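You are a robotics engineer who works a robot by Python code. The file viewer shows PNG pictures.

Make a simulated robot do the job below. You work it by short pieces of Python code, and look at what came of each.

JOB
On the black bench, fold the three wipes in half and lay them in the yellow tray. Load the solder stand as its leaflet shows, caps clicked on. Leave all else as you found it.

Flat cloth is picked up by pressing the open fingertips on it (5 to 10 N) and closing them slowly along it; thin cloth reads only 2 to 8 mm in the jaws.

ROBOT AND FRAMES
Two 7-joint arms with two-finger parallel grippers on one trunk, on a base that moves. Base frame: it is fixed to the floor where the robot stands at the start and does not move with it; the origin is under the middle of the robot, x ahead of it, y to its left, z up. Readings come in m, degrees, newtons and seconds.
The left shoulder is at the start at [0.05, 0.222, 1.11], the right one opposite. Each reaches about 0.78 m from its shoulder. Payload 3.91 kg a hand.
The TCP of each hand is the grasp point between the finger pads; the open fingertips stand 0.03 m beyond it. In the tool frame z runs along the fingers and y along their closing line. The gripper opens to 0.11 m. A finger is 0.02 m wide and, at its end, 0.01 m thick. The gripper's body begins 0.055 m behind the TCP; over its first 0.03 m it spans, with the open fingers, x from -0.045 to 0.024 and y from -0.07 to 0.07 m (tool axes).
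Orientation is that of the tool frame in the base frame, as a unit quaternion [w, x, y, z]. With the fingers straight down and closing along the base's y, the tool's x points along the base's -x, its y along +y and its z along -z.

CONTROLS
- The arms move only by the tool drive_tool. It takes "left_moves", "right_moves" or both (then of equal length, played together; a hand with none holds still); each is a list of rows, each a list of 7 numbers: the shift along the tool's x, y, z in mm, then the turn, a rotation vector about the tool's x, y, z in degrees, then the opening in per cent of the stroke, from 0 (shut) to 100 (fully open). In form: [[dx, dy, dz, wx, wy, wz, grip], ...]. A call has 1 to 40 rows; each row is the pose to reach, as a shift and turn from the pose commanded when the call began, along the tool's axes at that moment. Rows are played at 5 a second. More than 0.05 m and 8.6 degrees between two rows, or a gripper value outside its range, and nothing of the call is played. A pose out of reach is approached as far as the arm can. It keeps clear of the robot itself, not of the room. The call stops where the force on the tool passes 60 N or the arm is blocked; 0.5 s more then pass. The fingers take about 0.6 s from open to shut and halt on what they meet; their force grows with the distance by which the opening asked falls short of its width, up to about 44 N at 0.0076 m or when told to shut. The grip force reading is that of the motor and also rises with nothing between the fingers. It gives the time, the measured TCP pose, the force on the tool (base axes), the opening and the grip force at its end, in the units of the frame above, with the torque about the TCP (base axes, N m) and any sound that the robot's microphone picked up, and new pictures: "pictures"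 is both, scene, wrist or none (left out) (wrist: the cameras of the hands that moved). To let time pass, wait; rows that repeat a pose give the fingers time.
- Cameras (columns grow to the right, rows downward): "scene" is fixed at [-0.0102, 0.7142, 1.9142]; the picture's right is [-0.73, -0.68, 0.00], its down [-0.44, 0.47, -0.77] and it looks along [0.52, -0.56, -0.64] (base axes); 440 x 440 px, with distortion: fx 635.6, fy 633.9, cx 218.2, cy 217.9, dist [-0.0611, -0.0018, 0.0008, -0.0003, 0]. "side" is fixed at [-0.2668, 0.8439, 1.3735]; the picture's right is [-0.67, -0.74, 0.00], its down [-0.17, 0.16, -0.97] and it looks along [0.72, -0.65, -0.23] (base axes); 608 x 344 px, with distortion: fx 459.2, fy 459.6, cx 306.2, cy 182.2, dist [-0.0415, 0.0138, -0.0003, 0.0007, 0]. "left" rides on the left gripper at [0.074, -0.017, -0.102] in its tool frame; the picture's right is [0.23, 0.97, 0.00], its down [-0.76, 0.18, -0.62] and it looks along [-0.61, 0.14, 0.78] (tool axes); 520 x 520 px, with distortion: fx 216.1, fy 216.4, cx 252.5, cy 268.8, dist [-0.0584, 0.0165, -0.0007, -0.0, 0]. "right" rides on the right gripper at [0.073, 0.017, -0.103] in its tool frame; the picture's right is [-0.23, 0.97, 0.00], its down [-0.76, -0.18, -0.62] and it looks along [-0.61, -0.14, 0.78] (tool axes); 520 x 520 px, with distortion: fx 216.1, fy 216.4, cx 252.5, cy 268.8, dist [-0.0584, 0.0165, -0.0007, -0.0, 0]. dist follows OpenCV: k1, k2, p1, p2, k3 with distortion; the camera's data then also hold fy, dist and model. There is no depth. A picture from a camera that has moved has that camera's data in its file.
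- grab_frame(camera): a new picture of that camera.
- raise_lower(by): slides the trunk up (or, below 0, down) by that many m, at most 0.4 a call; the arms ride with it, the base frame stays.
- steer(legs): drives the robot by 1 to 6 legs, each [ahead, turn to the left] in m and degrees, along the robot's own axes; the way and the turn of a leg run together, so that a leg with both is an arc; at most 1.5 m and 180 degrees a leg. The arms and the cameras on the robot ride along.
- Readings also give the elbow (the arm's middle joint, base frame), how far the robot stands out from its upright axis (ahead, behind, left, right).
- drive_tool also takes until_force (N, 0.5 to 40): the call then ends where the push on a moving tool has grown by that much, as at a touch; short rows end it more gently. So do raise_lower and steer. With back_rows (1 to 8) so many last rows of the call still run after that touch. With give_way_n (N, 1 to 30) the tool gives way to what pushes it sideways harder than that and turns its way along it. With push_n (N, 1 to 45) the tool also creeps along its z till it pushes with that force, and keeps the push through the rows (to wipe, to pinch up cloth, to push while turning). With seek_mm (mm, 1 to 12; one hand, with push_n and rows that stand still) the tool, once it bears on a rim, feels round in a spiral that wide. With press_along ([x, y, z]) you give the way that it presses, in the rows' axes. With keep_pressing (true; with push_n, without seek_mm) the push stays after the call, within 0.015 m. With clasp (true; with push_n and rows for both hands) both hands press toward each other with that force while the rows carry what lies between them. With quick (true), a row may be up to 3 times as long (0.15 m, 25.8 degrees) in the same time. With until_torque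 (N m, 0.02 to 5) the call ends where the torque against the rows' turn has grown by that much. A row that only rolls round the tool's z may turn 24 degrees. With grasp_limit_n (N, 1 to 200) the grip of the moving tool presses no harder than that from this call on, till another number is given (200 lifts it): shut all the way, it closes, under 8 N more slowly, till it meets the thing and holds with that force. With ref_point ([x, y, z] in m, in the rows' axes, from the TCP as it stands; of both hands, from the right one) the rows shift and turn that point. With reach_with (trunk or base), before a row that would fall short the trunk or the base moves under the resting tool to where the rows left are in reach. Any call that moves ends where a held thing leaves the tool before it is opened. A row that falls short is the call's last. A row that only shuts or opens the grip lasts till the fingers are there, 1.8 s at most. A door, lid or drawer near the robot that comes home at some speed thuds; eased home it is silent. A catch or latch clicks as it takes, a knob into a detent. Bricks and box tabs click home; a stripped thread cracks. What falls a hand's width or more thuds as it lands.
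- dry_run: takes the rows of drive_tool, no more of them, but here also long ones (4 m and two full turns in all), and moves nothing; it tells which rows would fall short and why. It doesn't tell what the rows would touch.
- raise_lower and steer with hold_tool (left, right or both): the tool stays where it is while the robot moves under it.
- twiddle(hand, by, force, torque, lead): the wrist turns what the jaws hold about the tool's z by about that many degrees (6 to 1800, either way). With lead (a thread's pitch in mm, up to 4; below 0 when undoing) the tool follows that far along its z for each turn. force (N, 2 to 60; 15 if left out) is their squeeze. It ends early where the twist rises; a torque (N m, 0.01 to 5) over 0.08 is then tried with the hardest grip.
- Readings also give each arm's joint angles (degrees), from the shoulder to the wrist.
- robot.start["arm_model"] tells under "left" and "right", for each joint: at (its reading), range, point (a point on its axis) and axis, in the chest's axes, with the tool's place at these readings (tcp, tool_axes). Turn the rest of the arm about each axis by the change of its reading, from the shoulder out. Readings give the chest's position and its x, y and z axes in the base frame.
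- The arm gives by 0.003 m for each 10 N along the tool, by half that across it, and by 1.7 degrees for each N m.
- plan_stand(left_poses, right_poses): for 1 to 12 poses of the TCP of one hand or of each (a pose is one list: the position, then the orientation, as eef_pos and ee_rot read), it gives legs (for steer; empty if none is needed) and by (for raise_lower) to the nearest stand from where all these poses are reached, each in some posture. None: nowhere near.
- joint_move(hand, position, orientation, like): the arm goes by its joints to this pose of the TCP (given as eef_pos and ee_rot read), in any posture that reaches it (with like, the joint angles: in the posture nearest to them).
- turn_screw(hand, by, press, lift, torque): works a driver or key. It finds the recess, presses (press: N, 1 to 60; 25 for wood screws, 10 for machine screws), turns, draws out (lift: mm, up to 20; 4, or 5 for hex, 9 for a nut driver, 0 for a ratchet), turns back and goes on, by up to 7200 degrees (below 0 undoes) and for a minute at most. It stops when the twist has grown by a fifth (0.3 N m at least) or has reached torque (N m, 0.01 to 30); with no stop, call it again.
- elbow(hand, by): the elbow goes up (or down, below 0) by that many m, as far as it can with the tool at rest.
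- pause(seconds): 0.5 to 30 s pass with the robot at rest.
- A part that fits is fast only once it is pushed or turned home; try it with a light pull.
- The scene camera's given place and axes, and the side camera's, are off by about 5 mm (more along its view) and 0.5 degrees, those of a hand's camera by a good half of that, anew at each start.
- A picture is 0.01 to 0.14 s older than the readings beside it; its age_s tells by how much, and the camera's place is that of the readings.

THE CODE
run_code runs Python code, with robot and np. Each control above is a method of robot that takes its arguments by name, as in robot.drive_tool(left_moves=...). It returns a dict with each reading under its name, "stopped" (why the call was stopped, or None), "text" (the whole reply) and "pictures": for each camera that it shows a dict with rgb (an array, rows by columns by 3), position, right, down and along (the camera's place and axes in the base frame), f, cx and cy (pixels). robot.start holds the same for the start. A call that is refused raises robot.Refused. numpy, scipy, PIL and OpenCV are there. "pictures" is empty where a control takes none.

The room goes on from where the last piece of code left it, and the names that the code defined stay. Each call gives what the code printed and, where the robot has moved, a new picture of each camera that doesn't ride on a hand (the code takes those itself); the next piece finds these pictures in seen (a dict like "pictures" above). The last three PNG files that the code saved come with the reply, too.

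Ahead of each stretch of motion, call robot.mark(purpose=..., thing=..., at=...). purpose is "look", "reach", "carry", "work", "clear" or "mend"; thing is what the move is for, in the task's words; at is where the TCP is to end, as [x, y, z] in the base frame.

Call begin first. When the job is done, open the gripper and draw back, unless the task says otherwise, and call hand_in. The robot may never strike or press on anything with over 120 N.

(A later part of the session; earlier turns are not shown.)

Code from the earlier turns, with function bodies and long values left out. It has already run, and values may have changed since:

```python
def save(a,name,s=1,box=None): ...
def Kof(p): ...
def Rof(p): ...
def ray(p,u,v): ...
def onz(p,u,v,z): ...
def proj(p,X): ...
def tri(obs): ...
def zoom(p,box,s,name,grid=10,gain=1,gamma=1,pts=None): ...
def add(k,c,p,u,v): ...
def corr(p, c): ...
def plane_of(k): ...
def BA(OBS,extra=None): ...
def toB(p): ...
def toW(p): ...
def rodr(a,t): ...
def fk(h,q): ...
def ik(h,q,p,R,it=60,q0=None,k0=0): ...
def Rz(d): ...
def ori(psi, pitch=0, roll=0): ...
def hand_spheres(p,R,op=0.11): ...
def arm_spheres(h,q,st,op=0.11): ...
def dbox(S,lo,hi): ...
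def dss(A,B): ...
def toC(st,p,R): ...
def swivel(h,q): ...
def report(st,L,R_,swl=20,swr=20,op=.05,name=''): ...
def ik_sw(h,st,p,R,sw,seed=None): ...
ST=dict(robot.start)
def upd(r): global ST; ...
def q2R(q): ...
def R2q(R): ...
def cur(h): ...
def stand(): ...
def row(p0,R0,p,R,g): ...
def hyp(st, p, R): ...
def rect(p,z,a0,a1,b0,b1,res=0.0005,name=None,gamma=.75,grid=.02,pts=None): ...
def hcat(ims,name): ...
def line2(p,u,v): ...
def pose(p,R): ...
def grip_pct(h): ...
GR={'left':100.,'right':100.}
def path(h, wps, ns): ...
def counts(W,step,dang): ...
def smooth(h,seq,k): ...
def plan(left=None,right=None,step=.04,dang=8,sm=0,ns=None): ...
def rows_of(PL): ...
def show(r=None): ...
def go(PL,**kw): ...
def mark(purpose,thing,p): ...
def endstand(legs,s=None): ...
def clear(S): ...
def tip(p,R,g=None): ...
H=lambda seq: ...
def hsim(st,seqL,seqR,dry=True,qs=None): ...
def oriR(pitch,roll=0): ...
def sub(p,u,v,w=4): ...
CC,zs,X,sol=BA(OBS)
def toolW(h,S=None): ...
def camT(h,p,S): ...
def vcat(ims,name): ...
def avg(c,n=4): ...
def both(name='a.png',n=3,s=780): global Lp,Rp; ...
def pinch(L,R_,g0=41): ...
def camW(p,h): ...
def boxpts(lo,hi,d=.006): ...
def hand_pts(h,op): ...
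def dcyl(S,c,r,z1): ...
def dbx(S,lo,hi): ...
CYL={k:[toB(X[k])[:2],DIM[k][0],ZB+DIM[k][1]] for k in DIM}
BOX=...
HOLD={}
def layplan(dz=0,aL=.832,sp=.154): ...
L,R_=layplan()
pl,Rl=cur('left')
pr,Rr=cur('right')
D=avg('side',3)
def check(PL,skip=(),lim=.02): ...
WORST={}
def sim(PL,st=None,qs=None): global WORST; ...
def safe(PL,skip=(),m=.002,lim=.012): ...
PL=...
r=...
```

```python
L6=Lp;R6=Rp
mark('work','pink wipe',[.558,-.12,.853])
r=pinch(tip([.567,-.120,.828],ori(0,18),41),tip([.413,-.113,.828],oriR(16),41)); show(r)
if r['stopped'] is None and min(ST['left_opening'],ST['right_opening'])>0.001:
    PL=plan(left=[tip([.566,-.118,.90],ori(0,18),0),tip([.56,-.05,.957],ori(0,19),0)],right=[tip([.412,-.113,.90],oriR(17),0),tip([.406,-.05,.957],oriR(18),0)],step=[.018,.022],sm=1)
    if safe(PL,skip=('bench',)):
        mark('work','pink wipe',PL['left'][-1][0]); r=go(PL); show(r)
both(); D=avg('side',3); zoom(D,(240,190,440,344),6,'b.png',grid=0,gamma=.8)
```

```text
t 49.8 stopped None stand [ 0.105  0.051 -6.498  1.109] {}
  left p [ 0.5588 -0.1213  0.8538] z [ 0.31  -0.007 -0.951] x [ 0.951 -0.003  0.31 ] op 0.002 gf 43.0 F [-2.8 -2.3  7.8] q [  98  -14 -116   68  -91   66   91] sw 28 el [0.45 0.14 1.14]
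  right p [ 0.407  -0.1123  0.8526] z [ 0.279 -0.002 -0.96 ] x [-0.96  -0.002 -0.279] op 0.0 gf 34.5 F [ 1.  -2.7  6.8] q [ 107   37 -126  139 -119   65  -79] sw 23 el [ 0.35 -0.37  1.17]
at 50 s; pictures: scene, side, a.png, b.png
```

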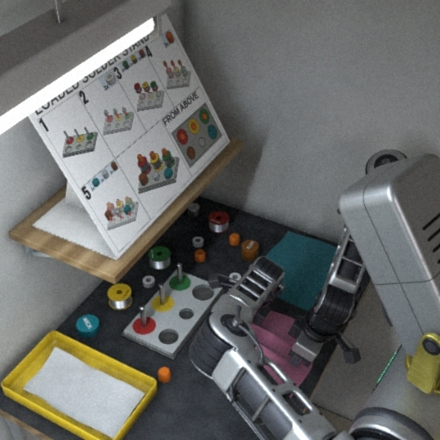

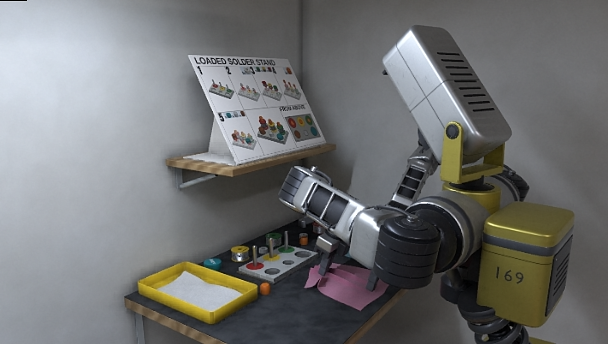

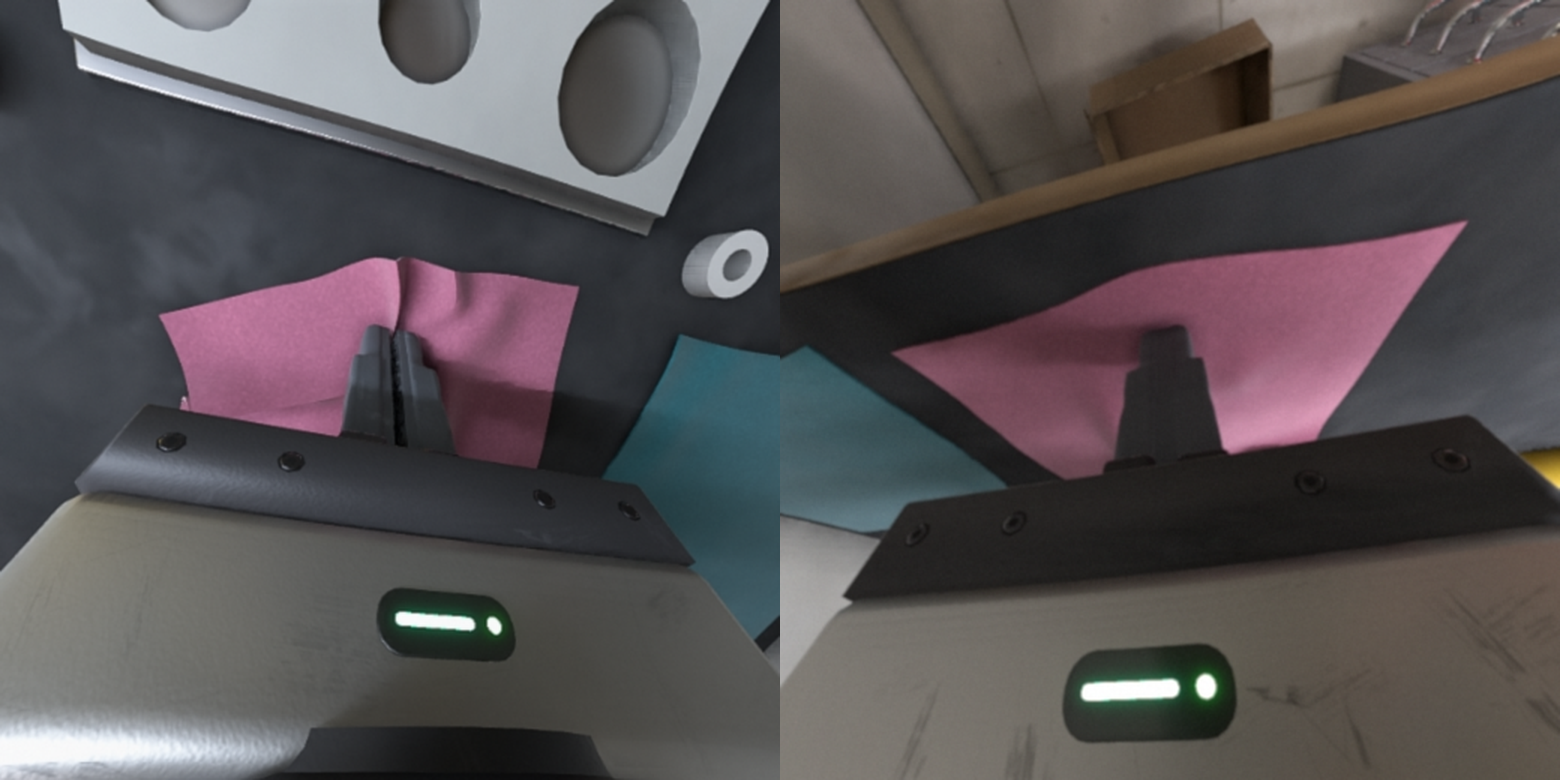

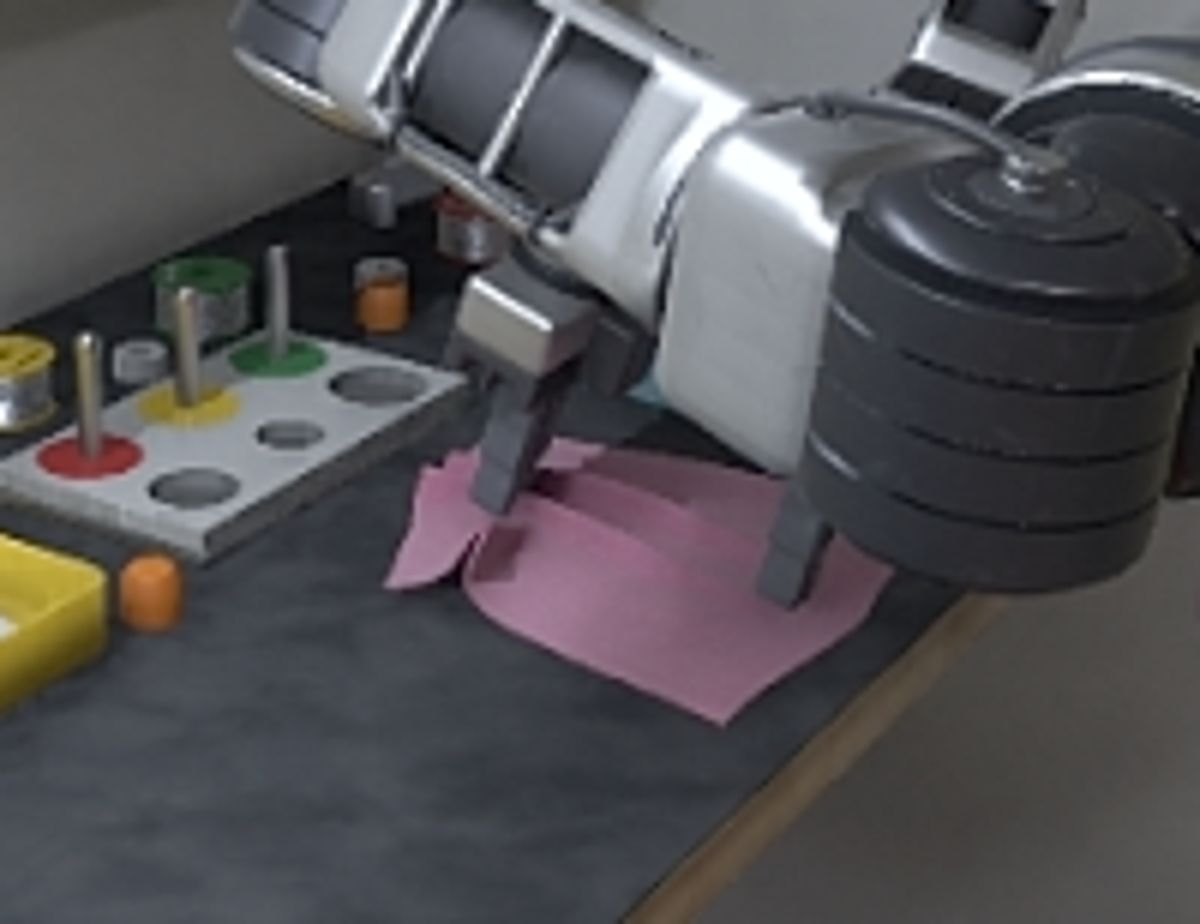

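```python
i1=rect(corr(camW(Lp,'left'),CC['left']),.822,.46,.66,-.28,.04,res=.0005); i2=rect(corr(camW(Rp,'right'),CC['right']),.822,.33,.53,-.28,.04,res=.0005); hcat([i1,i2],'a.png')
S=avg('scene',4); zoom(S,(190,260,350,410),7,'b.png',grid=0,gamma=.8)
```

```text
at 50 s; pictures: a.png, b.png
```

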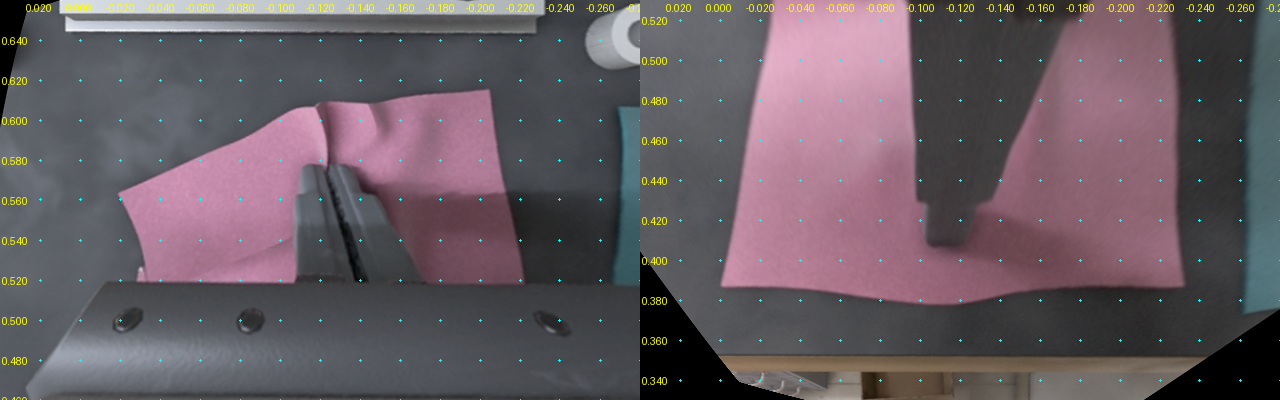

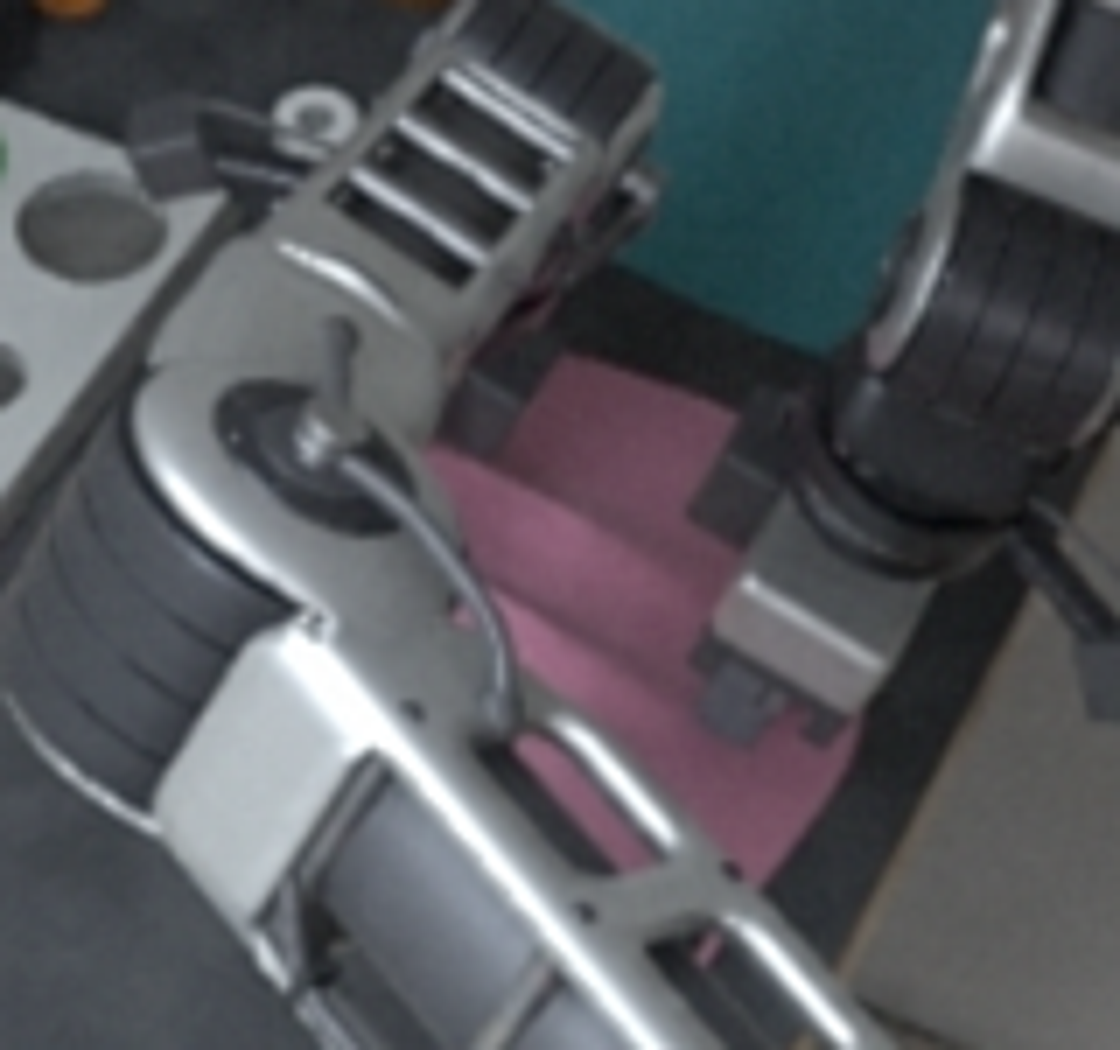

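```python
show()
def pinch(L,R_,g0=41,F=8,hold=6):
    gs=[g0]*hold+list(np.arange(g0-4.5,10,-4.5))+[0,0]
    PL={}
    for h,T_ in(('left',L),('right',R_)):
        if T_ is None: continue
        a=path(h,[T_],[2]); PL[h]=a+[(a[-1][0],a[-1][1],float(g)) for g in gs[2:]]
    return go(PL,push_n=F)
if abs(ST['right_opening'])<0.001 and abs(cur('right')[0][2]-.8526)<.003:
    mark('mend','pink wipe',[.408,-.112,.853])
    PL=plan(right=[tip([.414,-.112,.835],oriR(14),0),tip([.414,-.112,.835],oriR(14),41)],ns=[2,1])
    r=go(PL); show(r)
    if r['stopped'] is None:
        r=pinch(None,tip([.415,-.112,.827],oriR(14),41),F=10,hold=7); show(r)
both()
```

```text
t 49.8 stopped None stand [ 0.105  0.051 -6.498  1.109] {}
  left p [ 0.5588 -0.1213  0.8538] z [ 0.31  -0.007 -0.951] x [ 0.951 -0.003  0.31 ] op 0.002 gf 43.0 F [-2.8 -2.3  7.8] q [  98  -14 -116   68  -91   66   91] sw 28 el [0.45 0.14 1.14]
  right p [ 0.407  -0.1123  0.8526] z [ 0.279 -0.002 -0.96 ] x [-0.96  -0.002 -0.279] op 0.0 gf 34.5 F [ 1.  -2.7  6.8] q [ 107   37 -126  139 -119   65  -79] sw 23 el [ 0.35 -0.37  1.17]
t 51.3 stopped None stand [ 0.105  0.051 -6.497  1.109] {}
  left p [ 0.5589 -0.1213  0.8538] z [ 0.31  -0.007 -0.951] x [ 0.951 -0.003  0.31 ] op 0.002 gf 43.0 F [-2.4 -2.3  7.3] q [  98  -14 -116   68  -91   66   91] sw 28 el [0.45 0.14 1.14]
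  right p [ 0.4062 -0.1134  0.8616] z [ 0.244  0.002 -0.97 ] x [-0.97  -0.003 -0.244] op 0.0456 gf 0.1 F [ 2.1 -1.5  1.8] q [ 109   38 -125  138 -113   65  -82] sw 23 el [ 0.35 -0.37  1.18]
t 53.9 stopped stopped in row 9 (right hand): the held thing left the tool; the commanded pose is now the measured one stand [ 0.106  0.051 -6.492  1.108] {}
  left p [ 0.5588 -0.1213  0.854 ] z [ 0.312 -0.007 -0.95 ] x [ 0.95  -0.003  0.312] op 0.002 gf 43.2 F [-1.4 -0.8  2. ] q [  98  -14 -116   69  -91   66   91] sw 28 el [0.45 0.14 1.14]
  right p [ 0.4094 -0.1116  0.853 ] z [ 0.238 -0.004 -0.971] x [-0.971  0.007 -0.238] op 0.034 gf 0.5 F [ 0.9 -1.   0.8] q [ 107   37 -125  137 -114   64  -82] sw 23 el [ 0.35 -0.37  1.17]
at 54 s; pictures: scene, side, a.png
```

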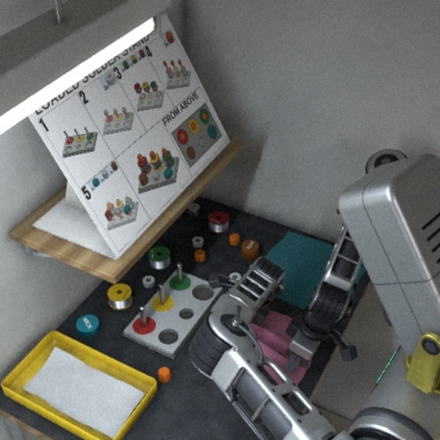

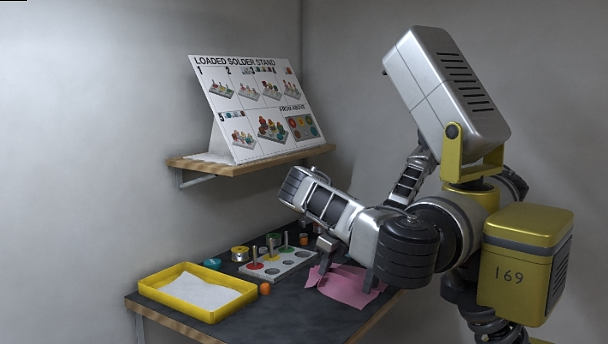

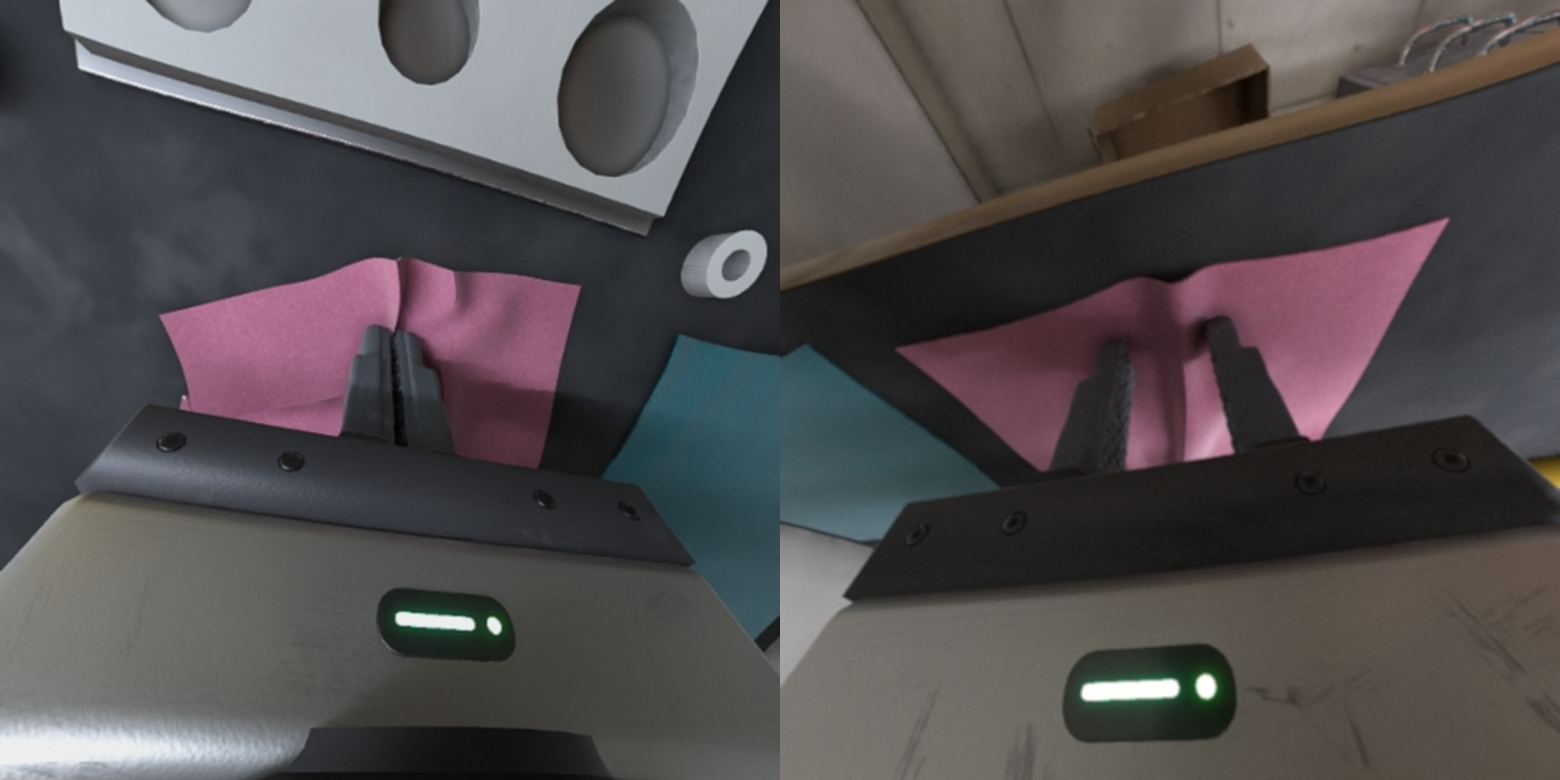

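```python
p,R=cur('right'); GR['right']=31.
mark('mend','pink wipe',p)
PL={'right':[(p,R,float(g)) for g in (31,31,31,31,26,21,16,11,0,0)]}
r=go(PL,push_n=8); show(r); both()
```

```text
t 60.9 stopped None stand [ 0.105  0.051 -6.498  1.109] {}
  left p [ 0.5586 -0.1211  0.8539] z [ 0.314 -0.007 -0.95 ] x [ 0.95  -0.003  0.314] op 0.002 gf 43.0 F [ 0.2 -1.4  1.9] q [  98  -14 -116   69  -91   66   92] sw 28 el [0.45 0.14 1.14]
  right p [ 0.4103 -0.1106  0.8525] z [ 0.24   0.002 -0.971] x [-0.971  0.001 -0.24 ] op 0.0027 gf 5.6 F [-0.4 -1.5 10.5] q [ 107   37 -125  137 -114   64  -82] sw 23 el [ 0.35 -0.37  1.17]
at 61 s; pictures: scene, side, a.png
```

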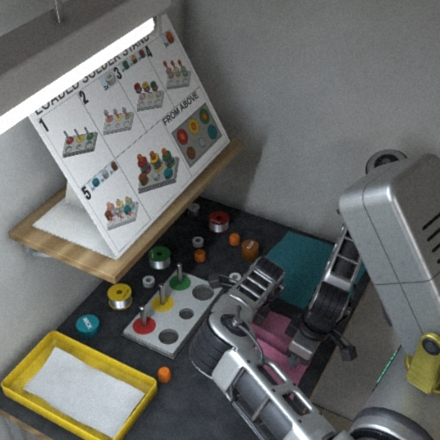

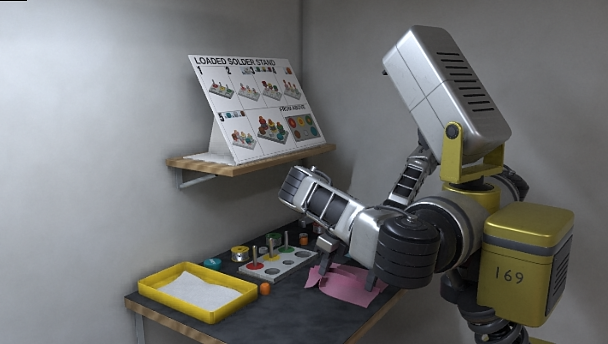

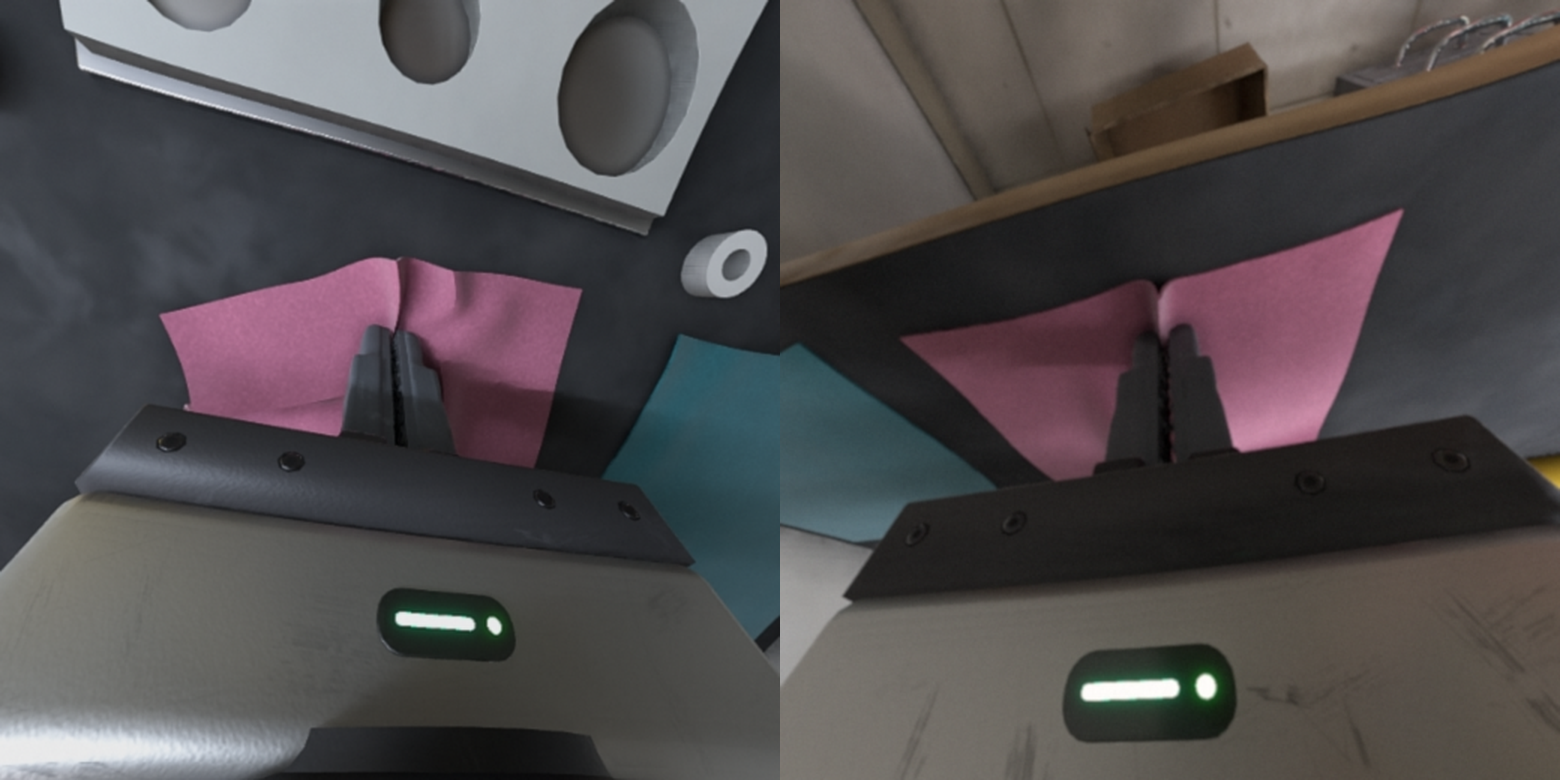

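```python
PL=plan(left=[tip([.568,-.12,.90],ori(0,18),0),tip([.56,-.05,.957],ori(0,19),0)],right=[tip([.417,-.112,.90],oriR(15),0),tip([.408,-.05,.957],oriR(16),0)],step=[.018,.022],sm=1)
if safe(PL,skip=('bench',)):
    mark('work','pink wipe',PL['left'][-1][0]); r=go(PL); show(r)
both(); D=avg('side',3); zoom(D,(240,190,440,344),6,'b.png',grid=0,gamma=.8)
```

```text
rows 10 {'left err': (0, 0), 'l wall': (345, 0), 'l back': (274, 3), 'l shelf': (44, 9), 'right err': (0, 0), 'r wall': (86, 3), 'r back': (471, 0), 'r shelf': (247, 0), 'arm-arm': (48, 0)}
  end left [ 115    3 -107   89  -84   75   91] sw 28
  end right [ 124   28 -106  136  -84   72  -82] sw 27
  left {}
  right {}
t 63.4 stopped None stand [ 0.106  0.051 -6.498  1.109] {}
  left p [ 0.5517 -0.0506  0.9849] z [ 0.315  0.004 -0.949] x [0.949 0.002 0.315] op 0.002 gf 42.6 F [ 1.4 -1.8 -1.1] q [ 114    2 -107   88  -84   76   91] sw 28 el [0.45 0.23 1.22]
  right p [ 0.4007 -0.0508  0.9826] z [ 0.269 -0.001 -0.963] x [-0.963  0.    -0.269] op 0.002 gf 44.0 F [ 1.4 -2.1  1.9] q [ 123   28 -106  136  -84   72  -82] sw 26 el [ 0.34 -0.33  1.25]
at 65 s; pictures: scene, side, a.png, b.png
```

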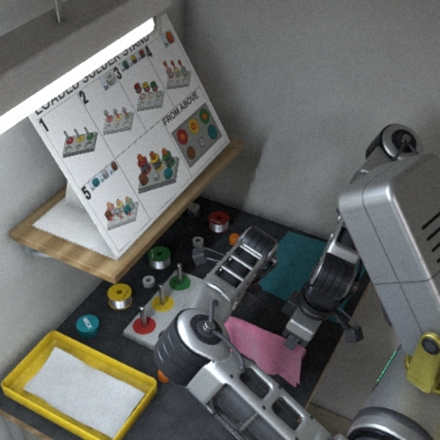

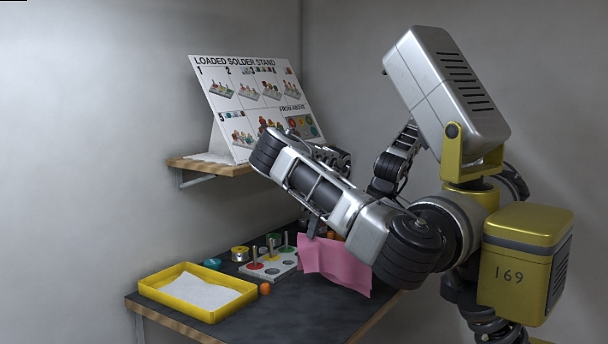

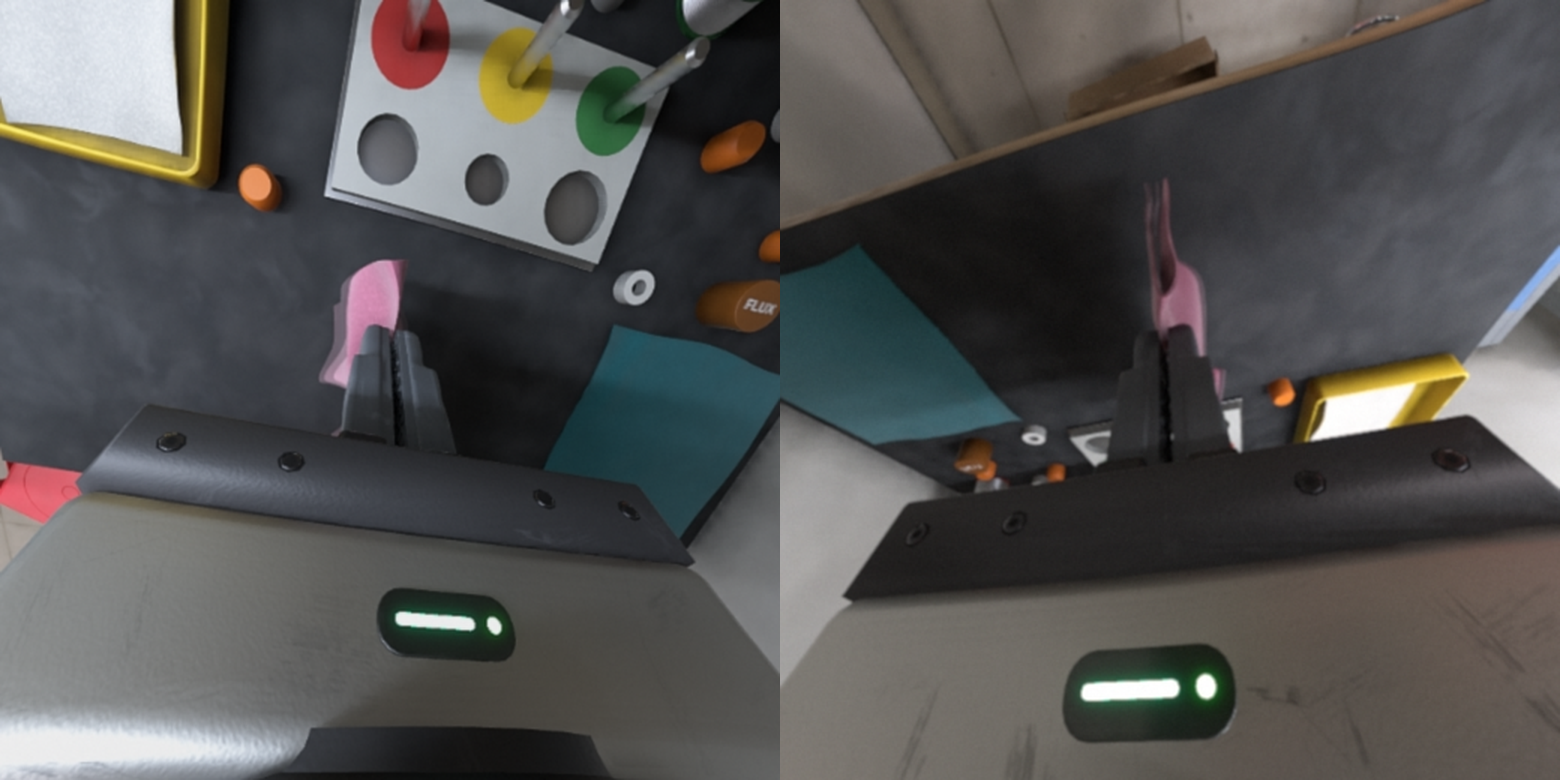

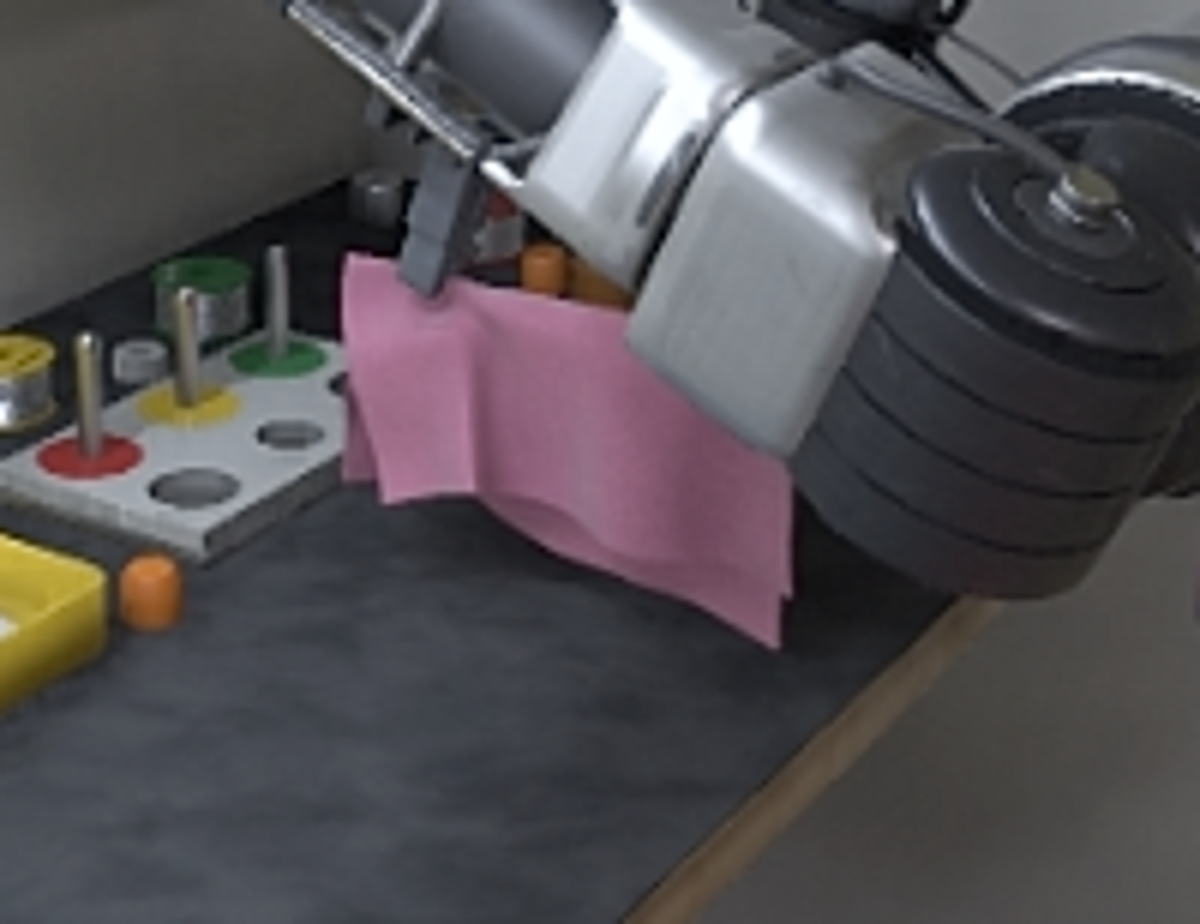

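```python
L7=Lp
def layplan(bz,aL=.832,sp=.154,pl=30,pr=30):
    aR=aL-sp
    L=[tip([aL,b,z],ori(0,pl,ro),0) for (b,z),ro in zip(bz,(0,0,-4,-9,-14))]
    R_=[tip([aR,b,z],oriR(pr,ro),0) for (b,z),ro in zip(bz,(-28,-28,-26,-24,-20))]
    return L,R_
L,R_=layplan([(.224,.978),(.217,.934),(.186,.905),(.152,.877),(.124,.851)],aL=.834,sp=.154,pl=31,pr=29)
PL=plan(left=[tip([.565,.10,.978],ori(0,20),0),tip([.64,.205,.98],ori(0,23),0)]+L,right=[tip([.412,.10,.978],oriR(18),0),tip([.486,.205,.98],oriR(21,-12),0)]+R_,step=[.03,.03,.028,.016,.014,.014,.014],sm=1)
if safe(PL):
    mark('carry','pink wipe',L[-1][0]); r=go(PL); show(r); both()
    D=avg('side',3); zoom(D,(125,200,325,344),6,'b.png',grid=0,gamma=.8)
```

```text
rows 32 {'left err': (0, 0), 'l wall': (439, 0), 'l back': (45, 18), 'l shelf': (19, 7), 'right err': (0, 0), 'r wall': (163, 0), 'r back': (222, 18), 'r shelf': (43, 18), 'arm-arm': (5, 31)}
  end left [  90    0 -119   30  -96   59   42] sw 28
  end right [  95   -4 -114   68 -101   42  -98] sw 23
  left {}
  right {}
t 73.0 stopped None stand [ 0.106  0.051 -6.497  1.109] {}
  left p [0.8188 0.1171 0.8775] z [ 0.525  0.202 -0.827] x [ 0.851 -0.124  0.51 ] op 0.002 gf 42.7 F [-1.5 -0.3  2.3] q [  90    1 -118   31  -98   59   43] sw 27 el [0.48 0.22 1.1 ]
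  right p [0.6668 0.1142 0.8761] z [ 0.489  0.3   -0.819] x [-0.873  0.17  -0.458] op 0.002 gf 43.9 F [ 2.7 -1.5  1. ] q [  96   -4 -114   68 -101   41  -98] sw 24 el [ 0.43 -0.17  1.13]
at 73 s; pictures: scene, side, a.png, b.png
```

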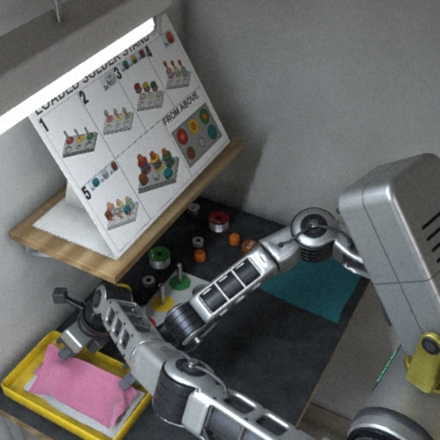

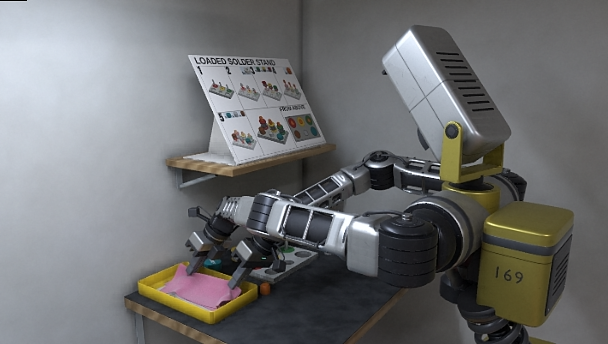

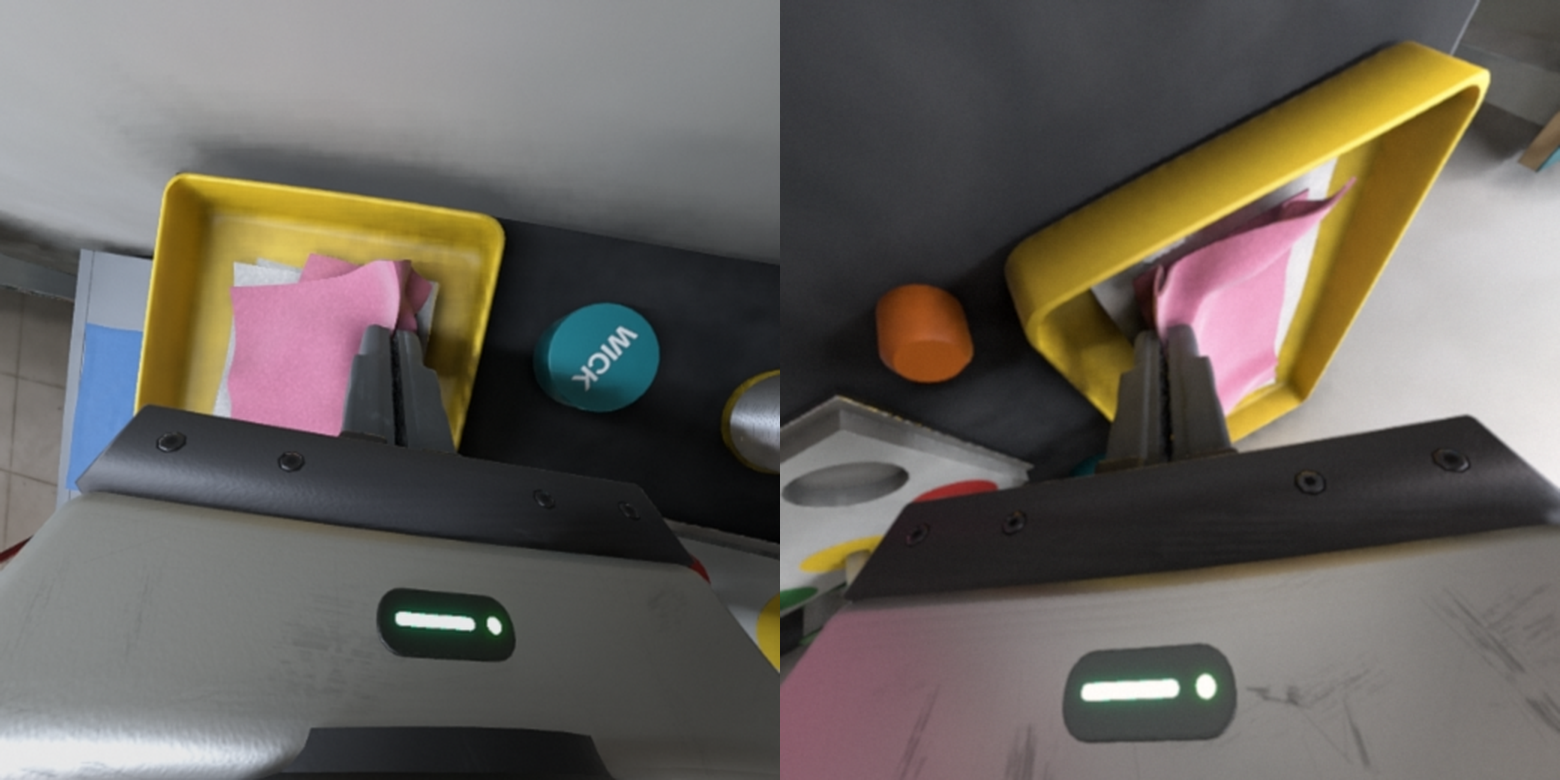

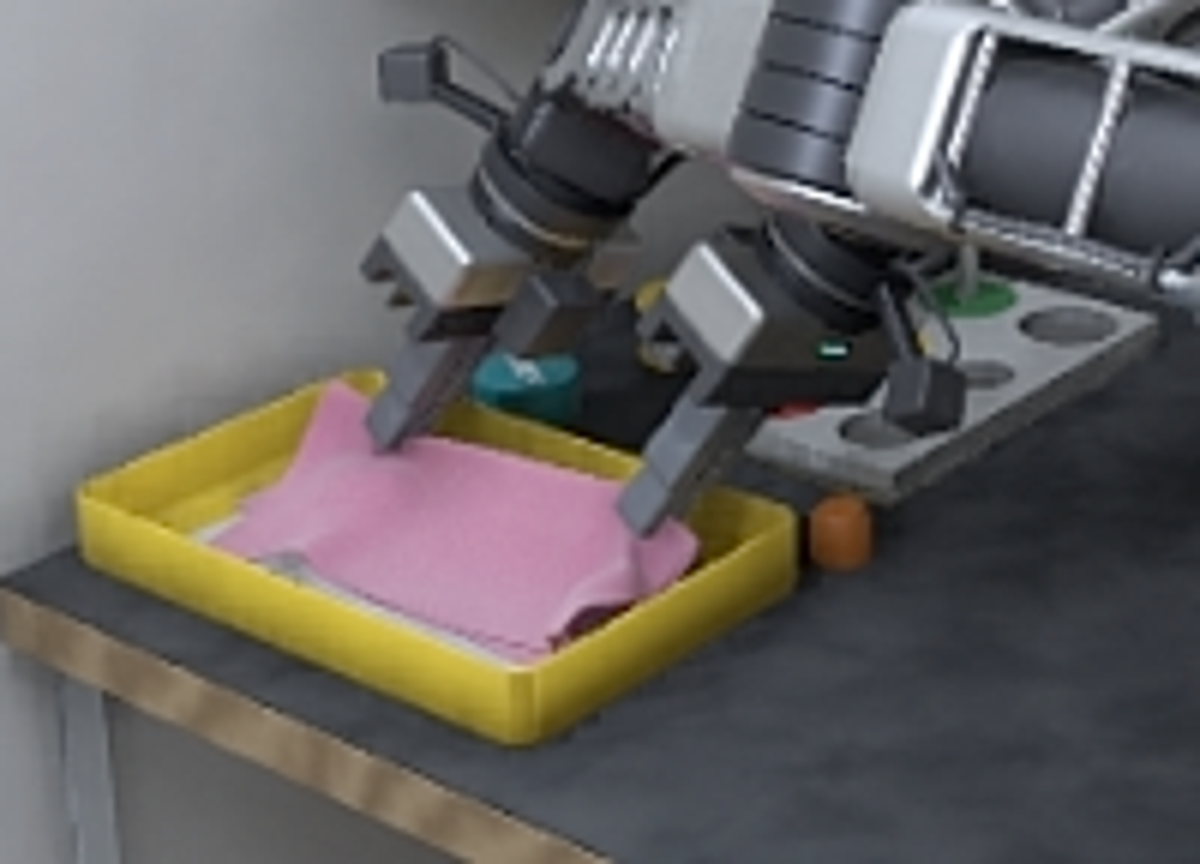

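```python
Lp=avg('left',5); Rp=avg('right',5); S=avg('scene',6)
zoom(Lp,(130,140,330,300),6,'a.png',grid=0); zoom(Rp,(200,90,420,300),5,'b.png',grid=0)
i1=rect(corr(camW(Lp,'left'),CC['left']),.829,.62,.92,.06,.27,res=.0004); i2=rect(corr(S,CC['scene']),.829,.62,.92,.06,.27,res=.0004); hcat([i1,i2],'c.png')
```

```text
at 73 s; pictures: a.png, b.png, c.png
```

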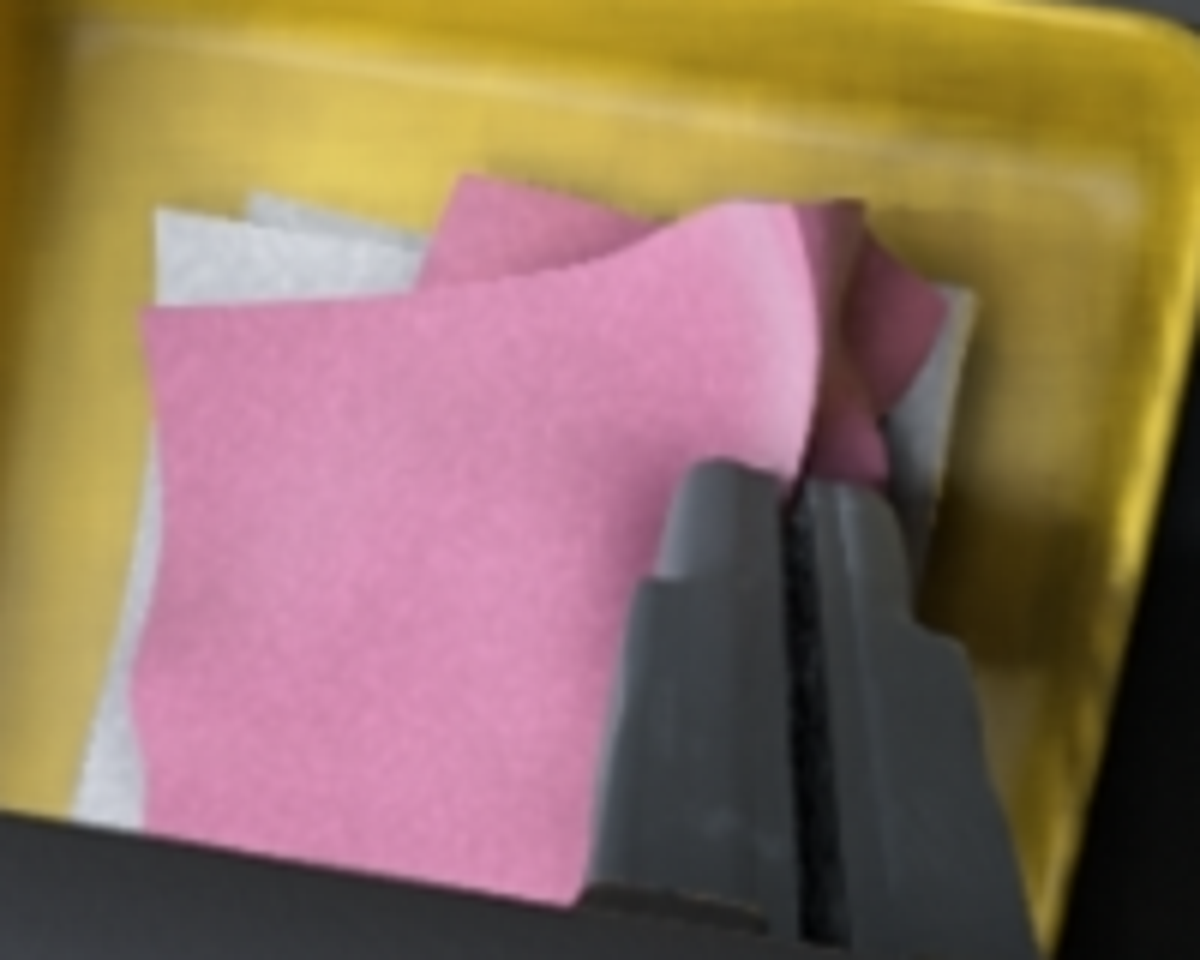

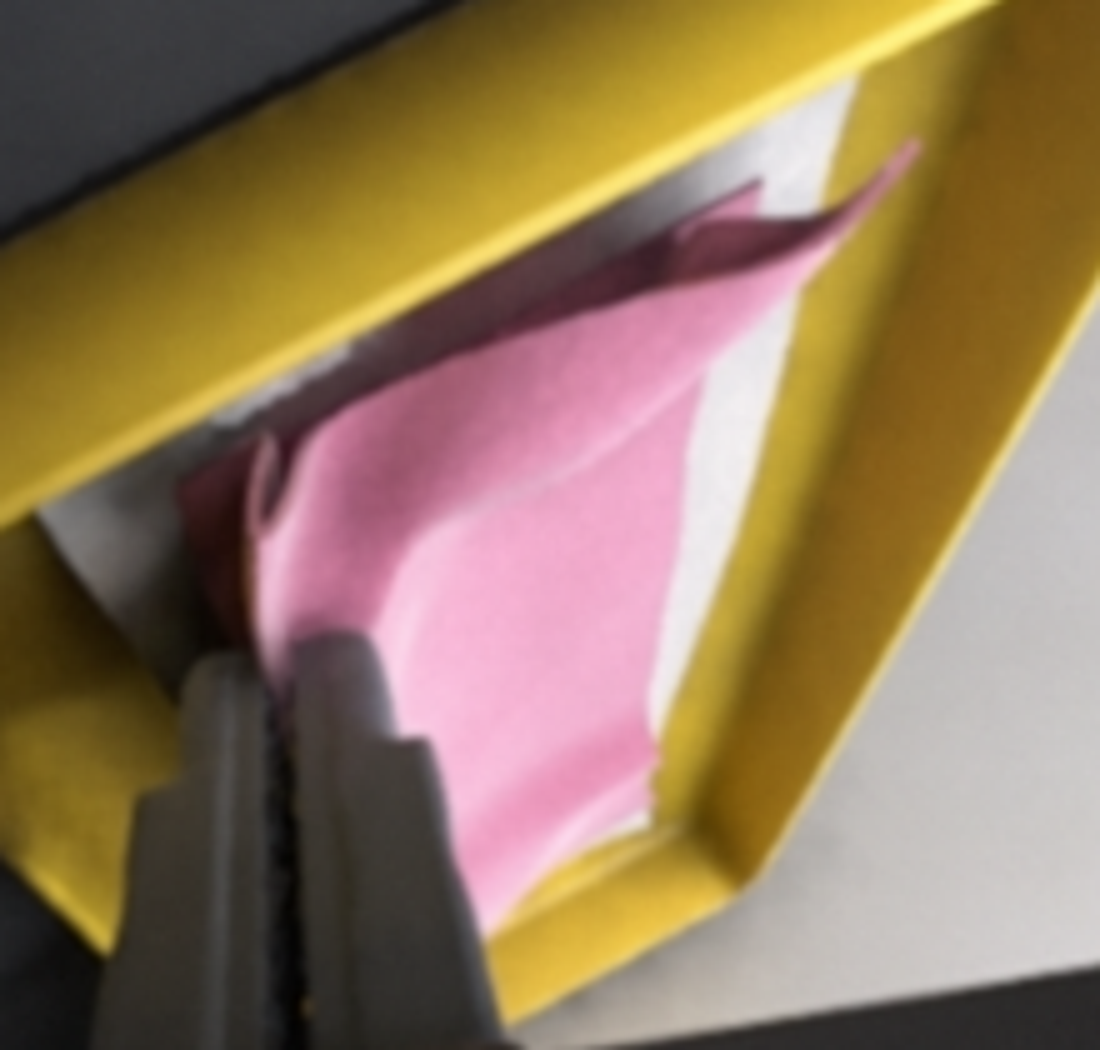

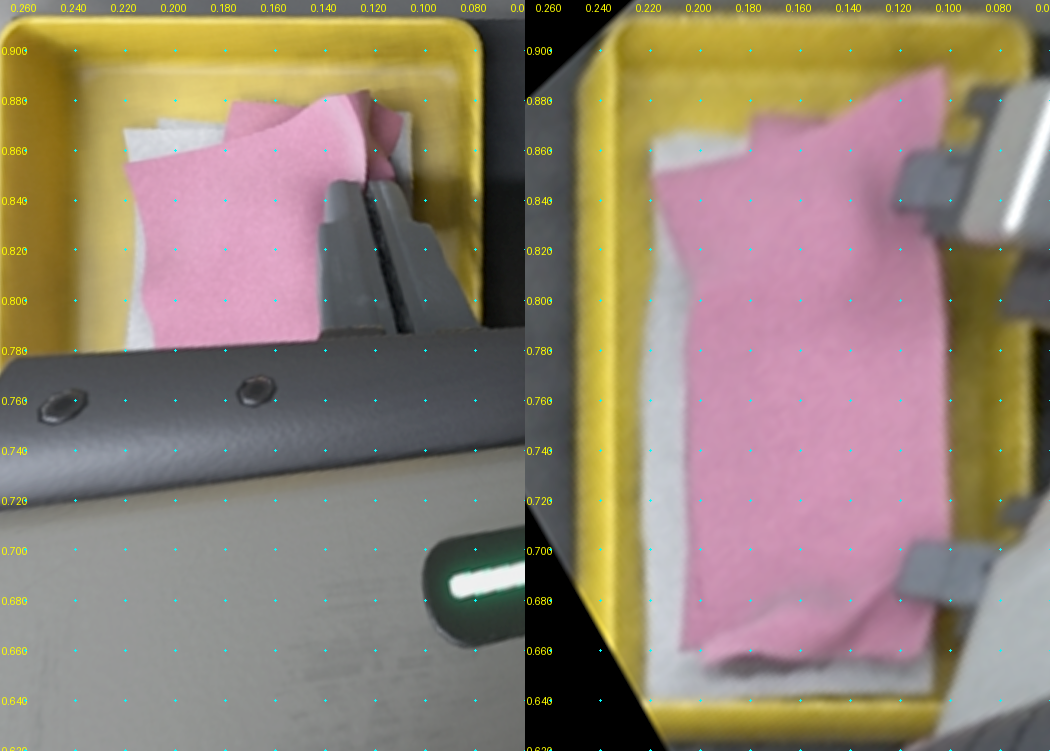

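```python
def combplan(aL,sp,pl,pr,dz=0,rl=(0,0,-3,-7,-10,-11),rr=(-40,-40,-38,-34,-30,-26),b0=.266):
    bz=[(b0,.978),(b0,.938),(.236,.902),(.200,.878),(.160,.864),(.125,.850)]
    L=[tip([aL,b,z+(dz if i>2 else 0)],ori(0,pl,ro),0) for i,((b,z),ro) in enumerate(zip(bz,rl))]
    R_=[tip([aL-sp,b,z+(dz if i>2 else 0)],oriR(p_,ro),0) for i,((b,z),ro,p_) in enumerate(zip(bz,rr,pr))]
    return L,R_
for pr in([25]*6,[28,28,26,24,23,23]):
    L,R_=combplan(.832,.156,29,pr)
    PL=plan(left=[tip([.833,.175,.915],ori(0,30,-5),0),tip([.832,.22,.975],ori(0,29,0),0)]+L,right=[tip([.678,.175,.915],oriR(27,-28),0),tip([.676,.22,.975],oriR(pr[0],-35),0)]+R_,step=[.02,.02,.018,.014,.014,.014,.014,.012],sm=1)
    print(safe(PL)); check({'left':[(L[-1][0],L[-1][1],17)],'right':[(R_[-1][0],R_[-1][1],17)]},lim=.012)
```

```text
rows 31 {'left err': (0, 0), 'l wall': (569, 30), 'l back': (41, 8), 'l shelf': (8, 3), 'right err': (0, 0), 'r wall': (273, 30), 'r back': (221, 0), 'r shelf': (31, 8), 'arm-arm': (5, 0)}
  end left [  89    1 -115   29  -95   60   39] sw 25
  end right [  93    0 -111   69  -95   38 -105] sw 19
  left {'body:shelf': (7, 3), 'body:strutL': (9, 0)}
  right {}
True
  left {'fing:rimR': (11, 0)}
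  right {'fing:rimR': (6, 0)}
rows 31 {'left err': (0, 0), 'l wall': (569, 30), 'l back': (41, 8), 'l shelf': (8, 3), 'right err': (0, 0), 'r wall': (273, 30), 'r back': (221, 0), 'r shelf': (40, 8), 'arm-arm': (5, 0)}
  end left [  89    1 -115   29  -95   60   39] sw 25
  end right [  92    0 -109   66  -91   40 -110] sw 17
  left {'body:shelf': (7, 3), 'body:strutL': (9, 0)}
  right {}
True
  left {'fing:rimR': (11, 0)}
  right {'fing:rimR': (6, 0)}
at 73 s; pictures: scene, side
```

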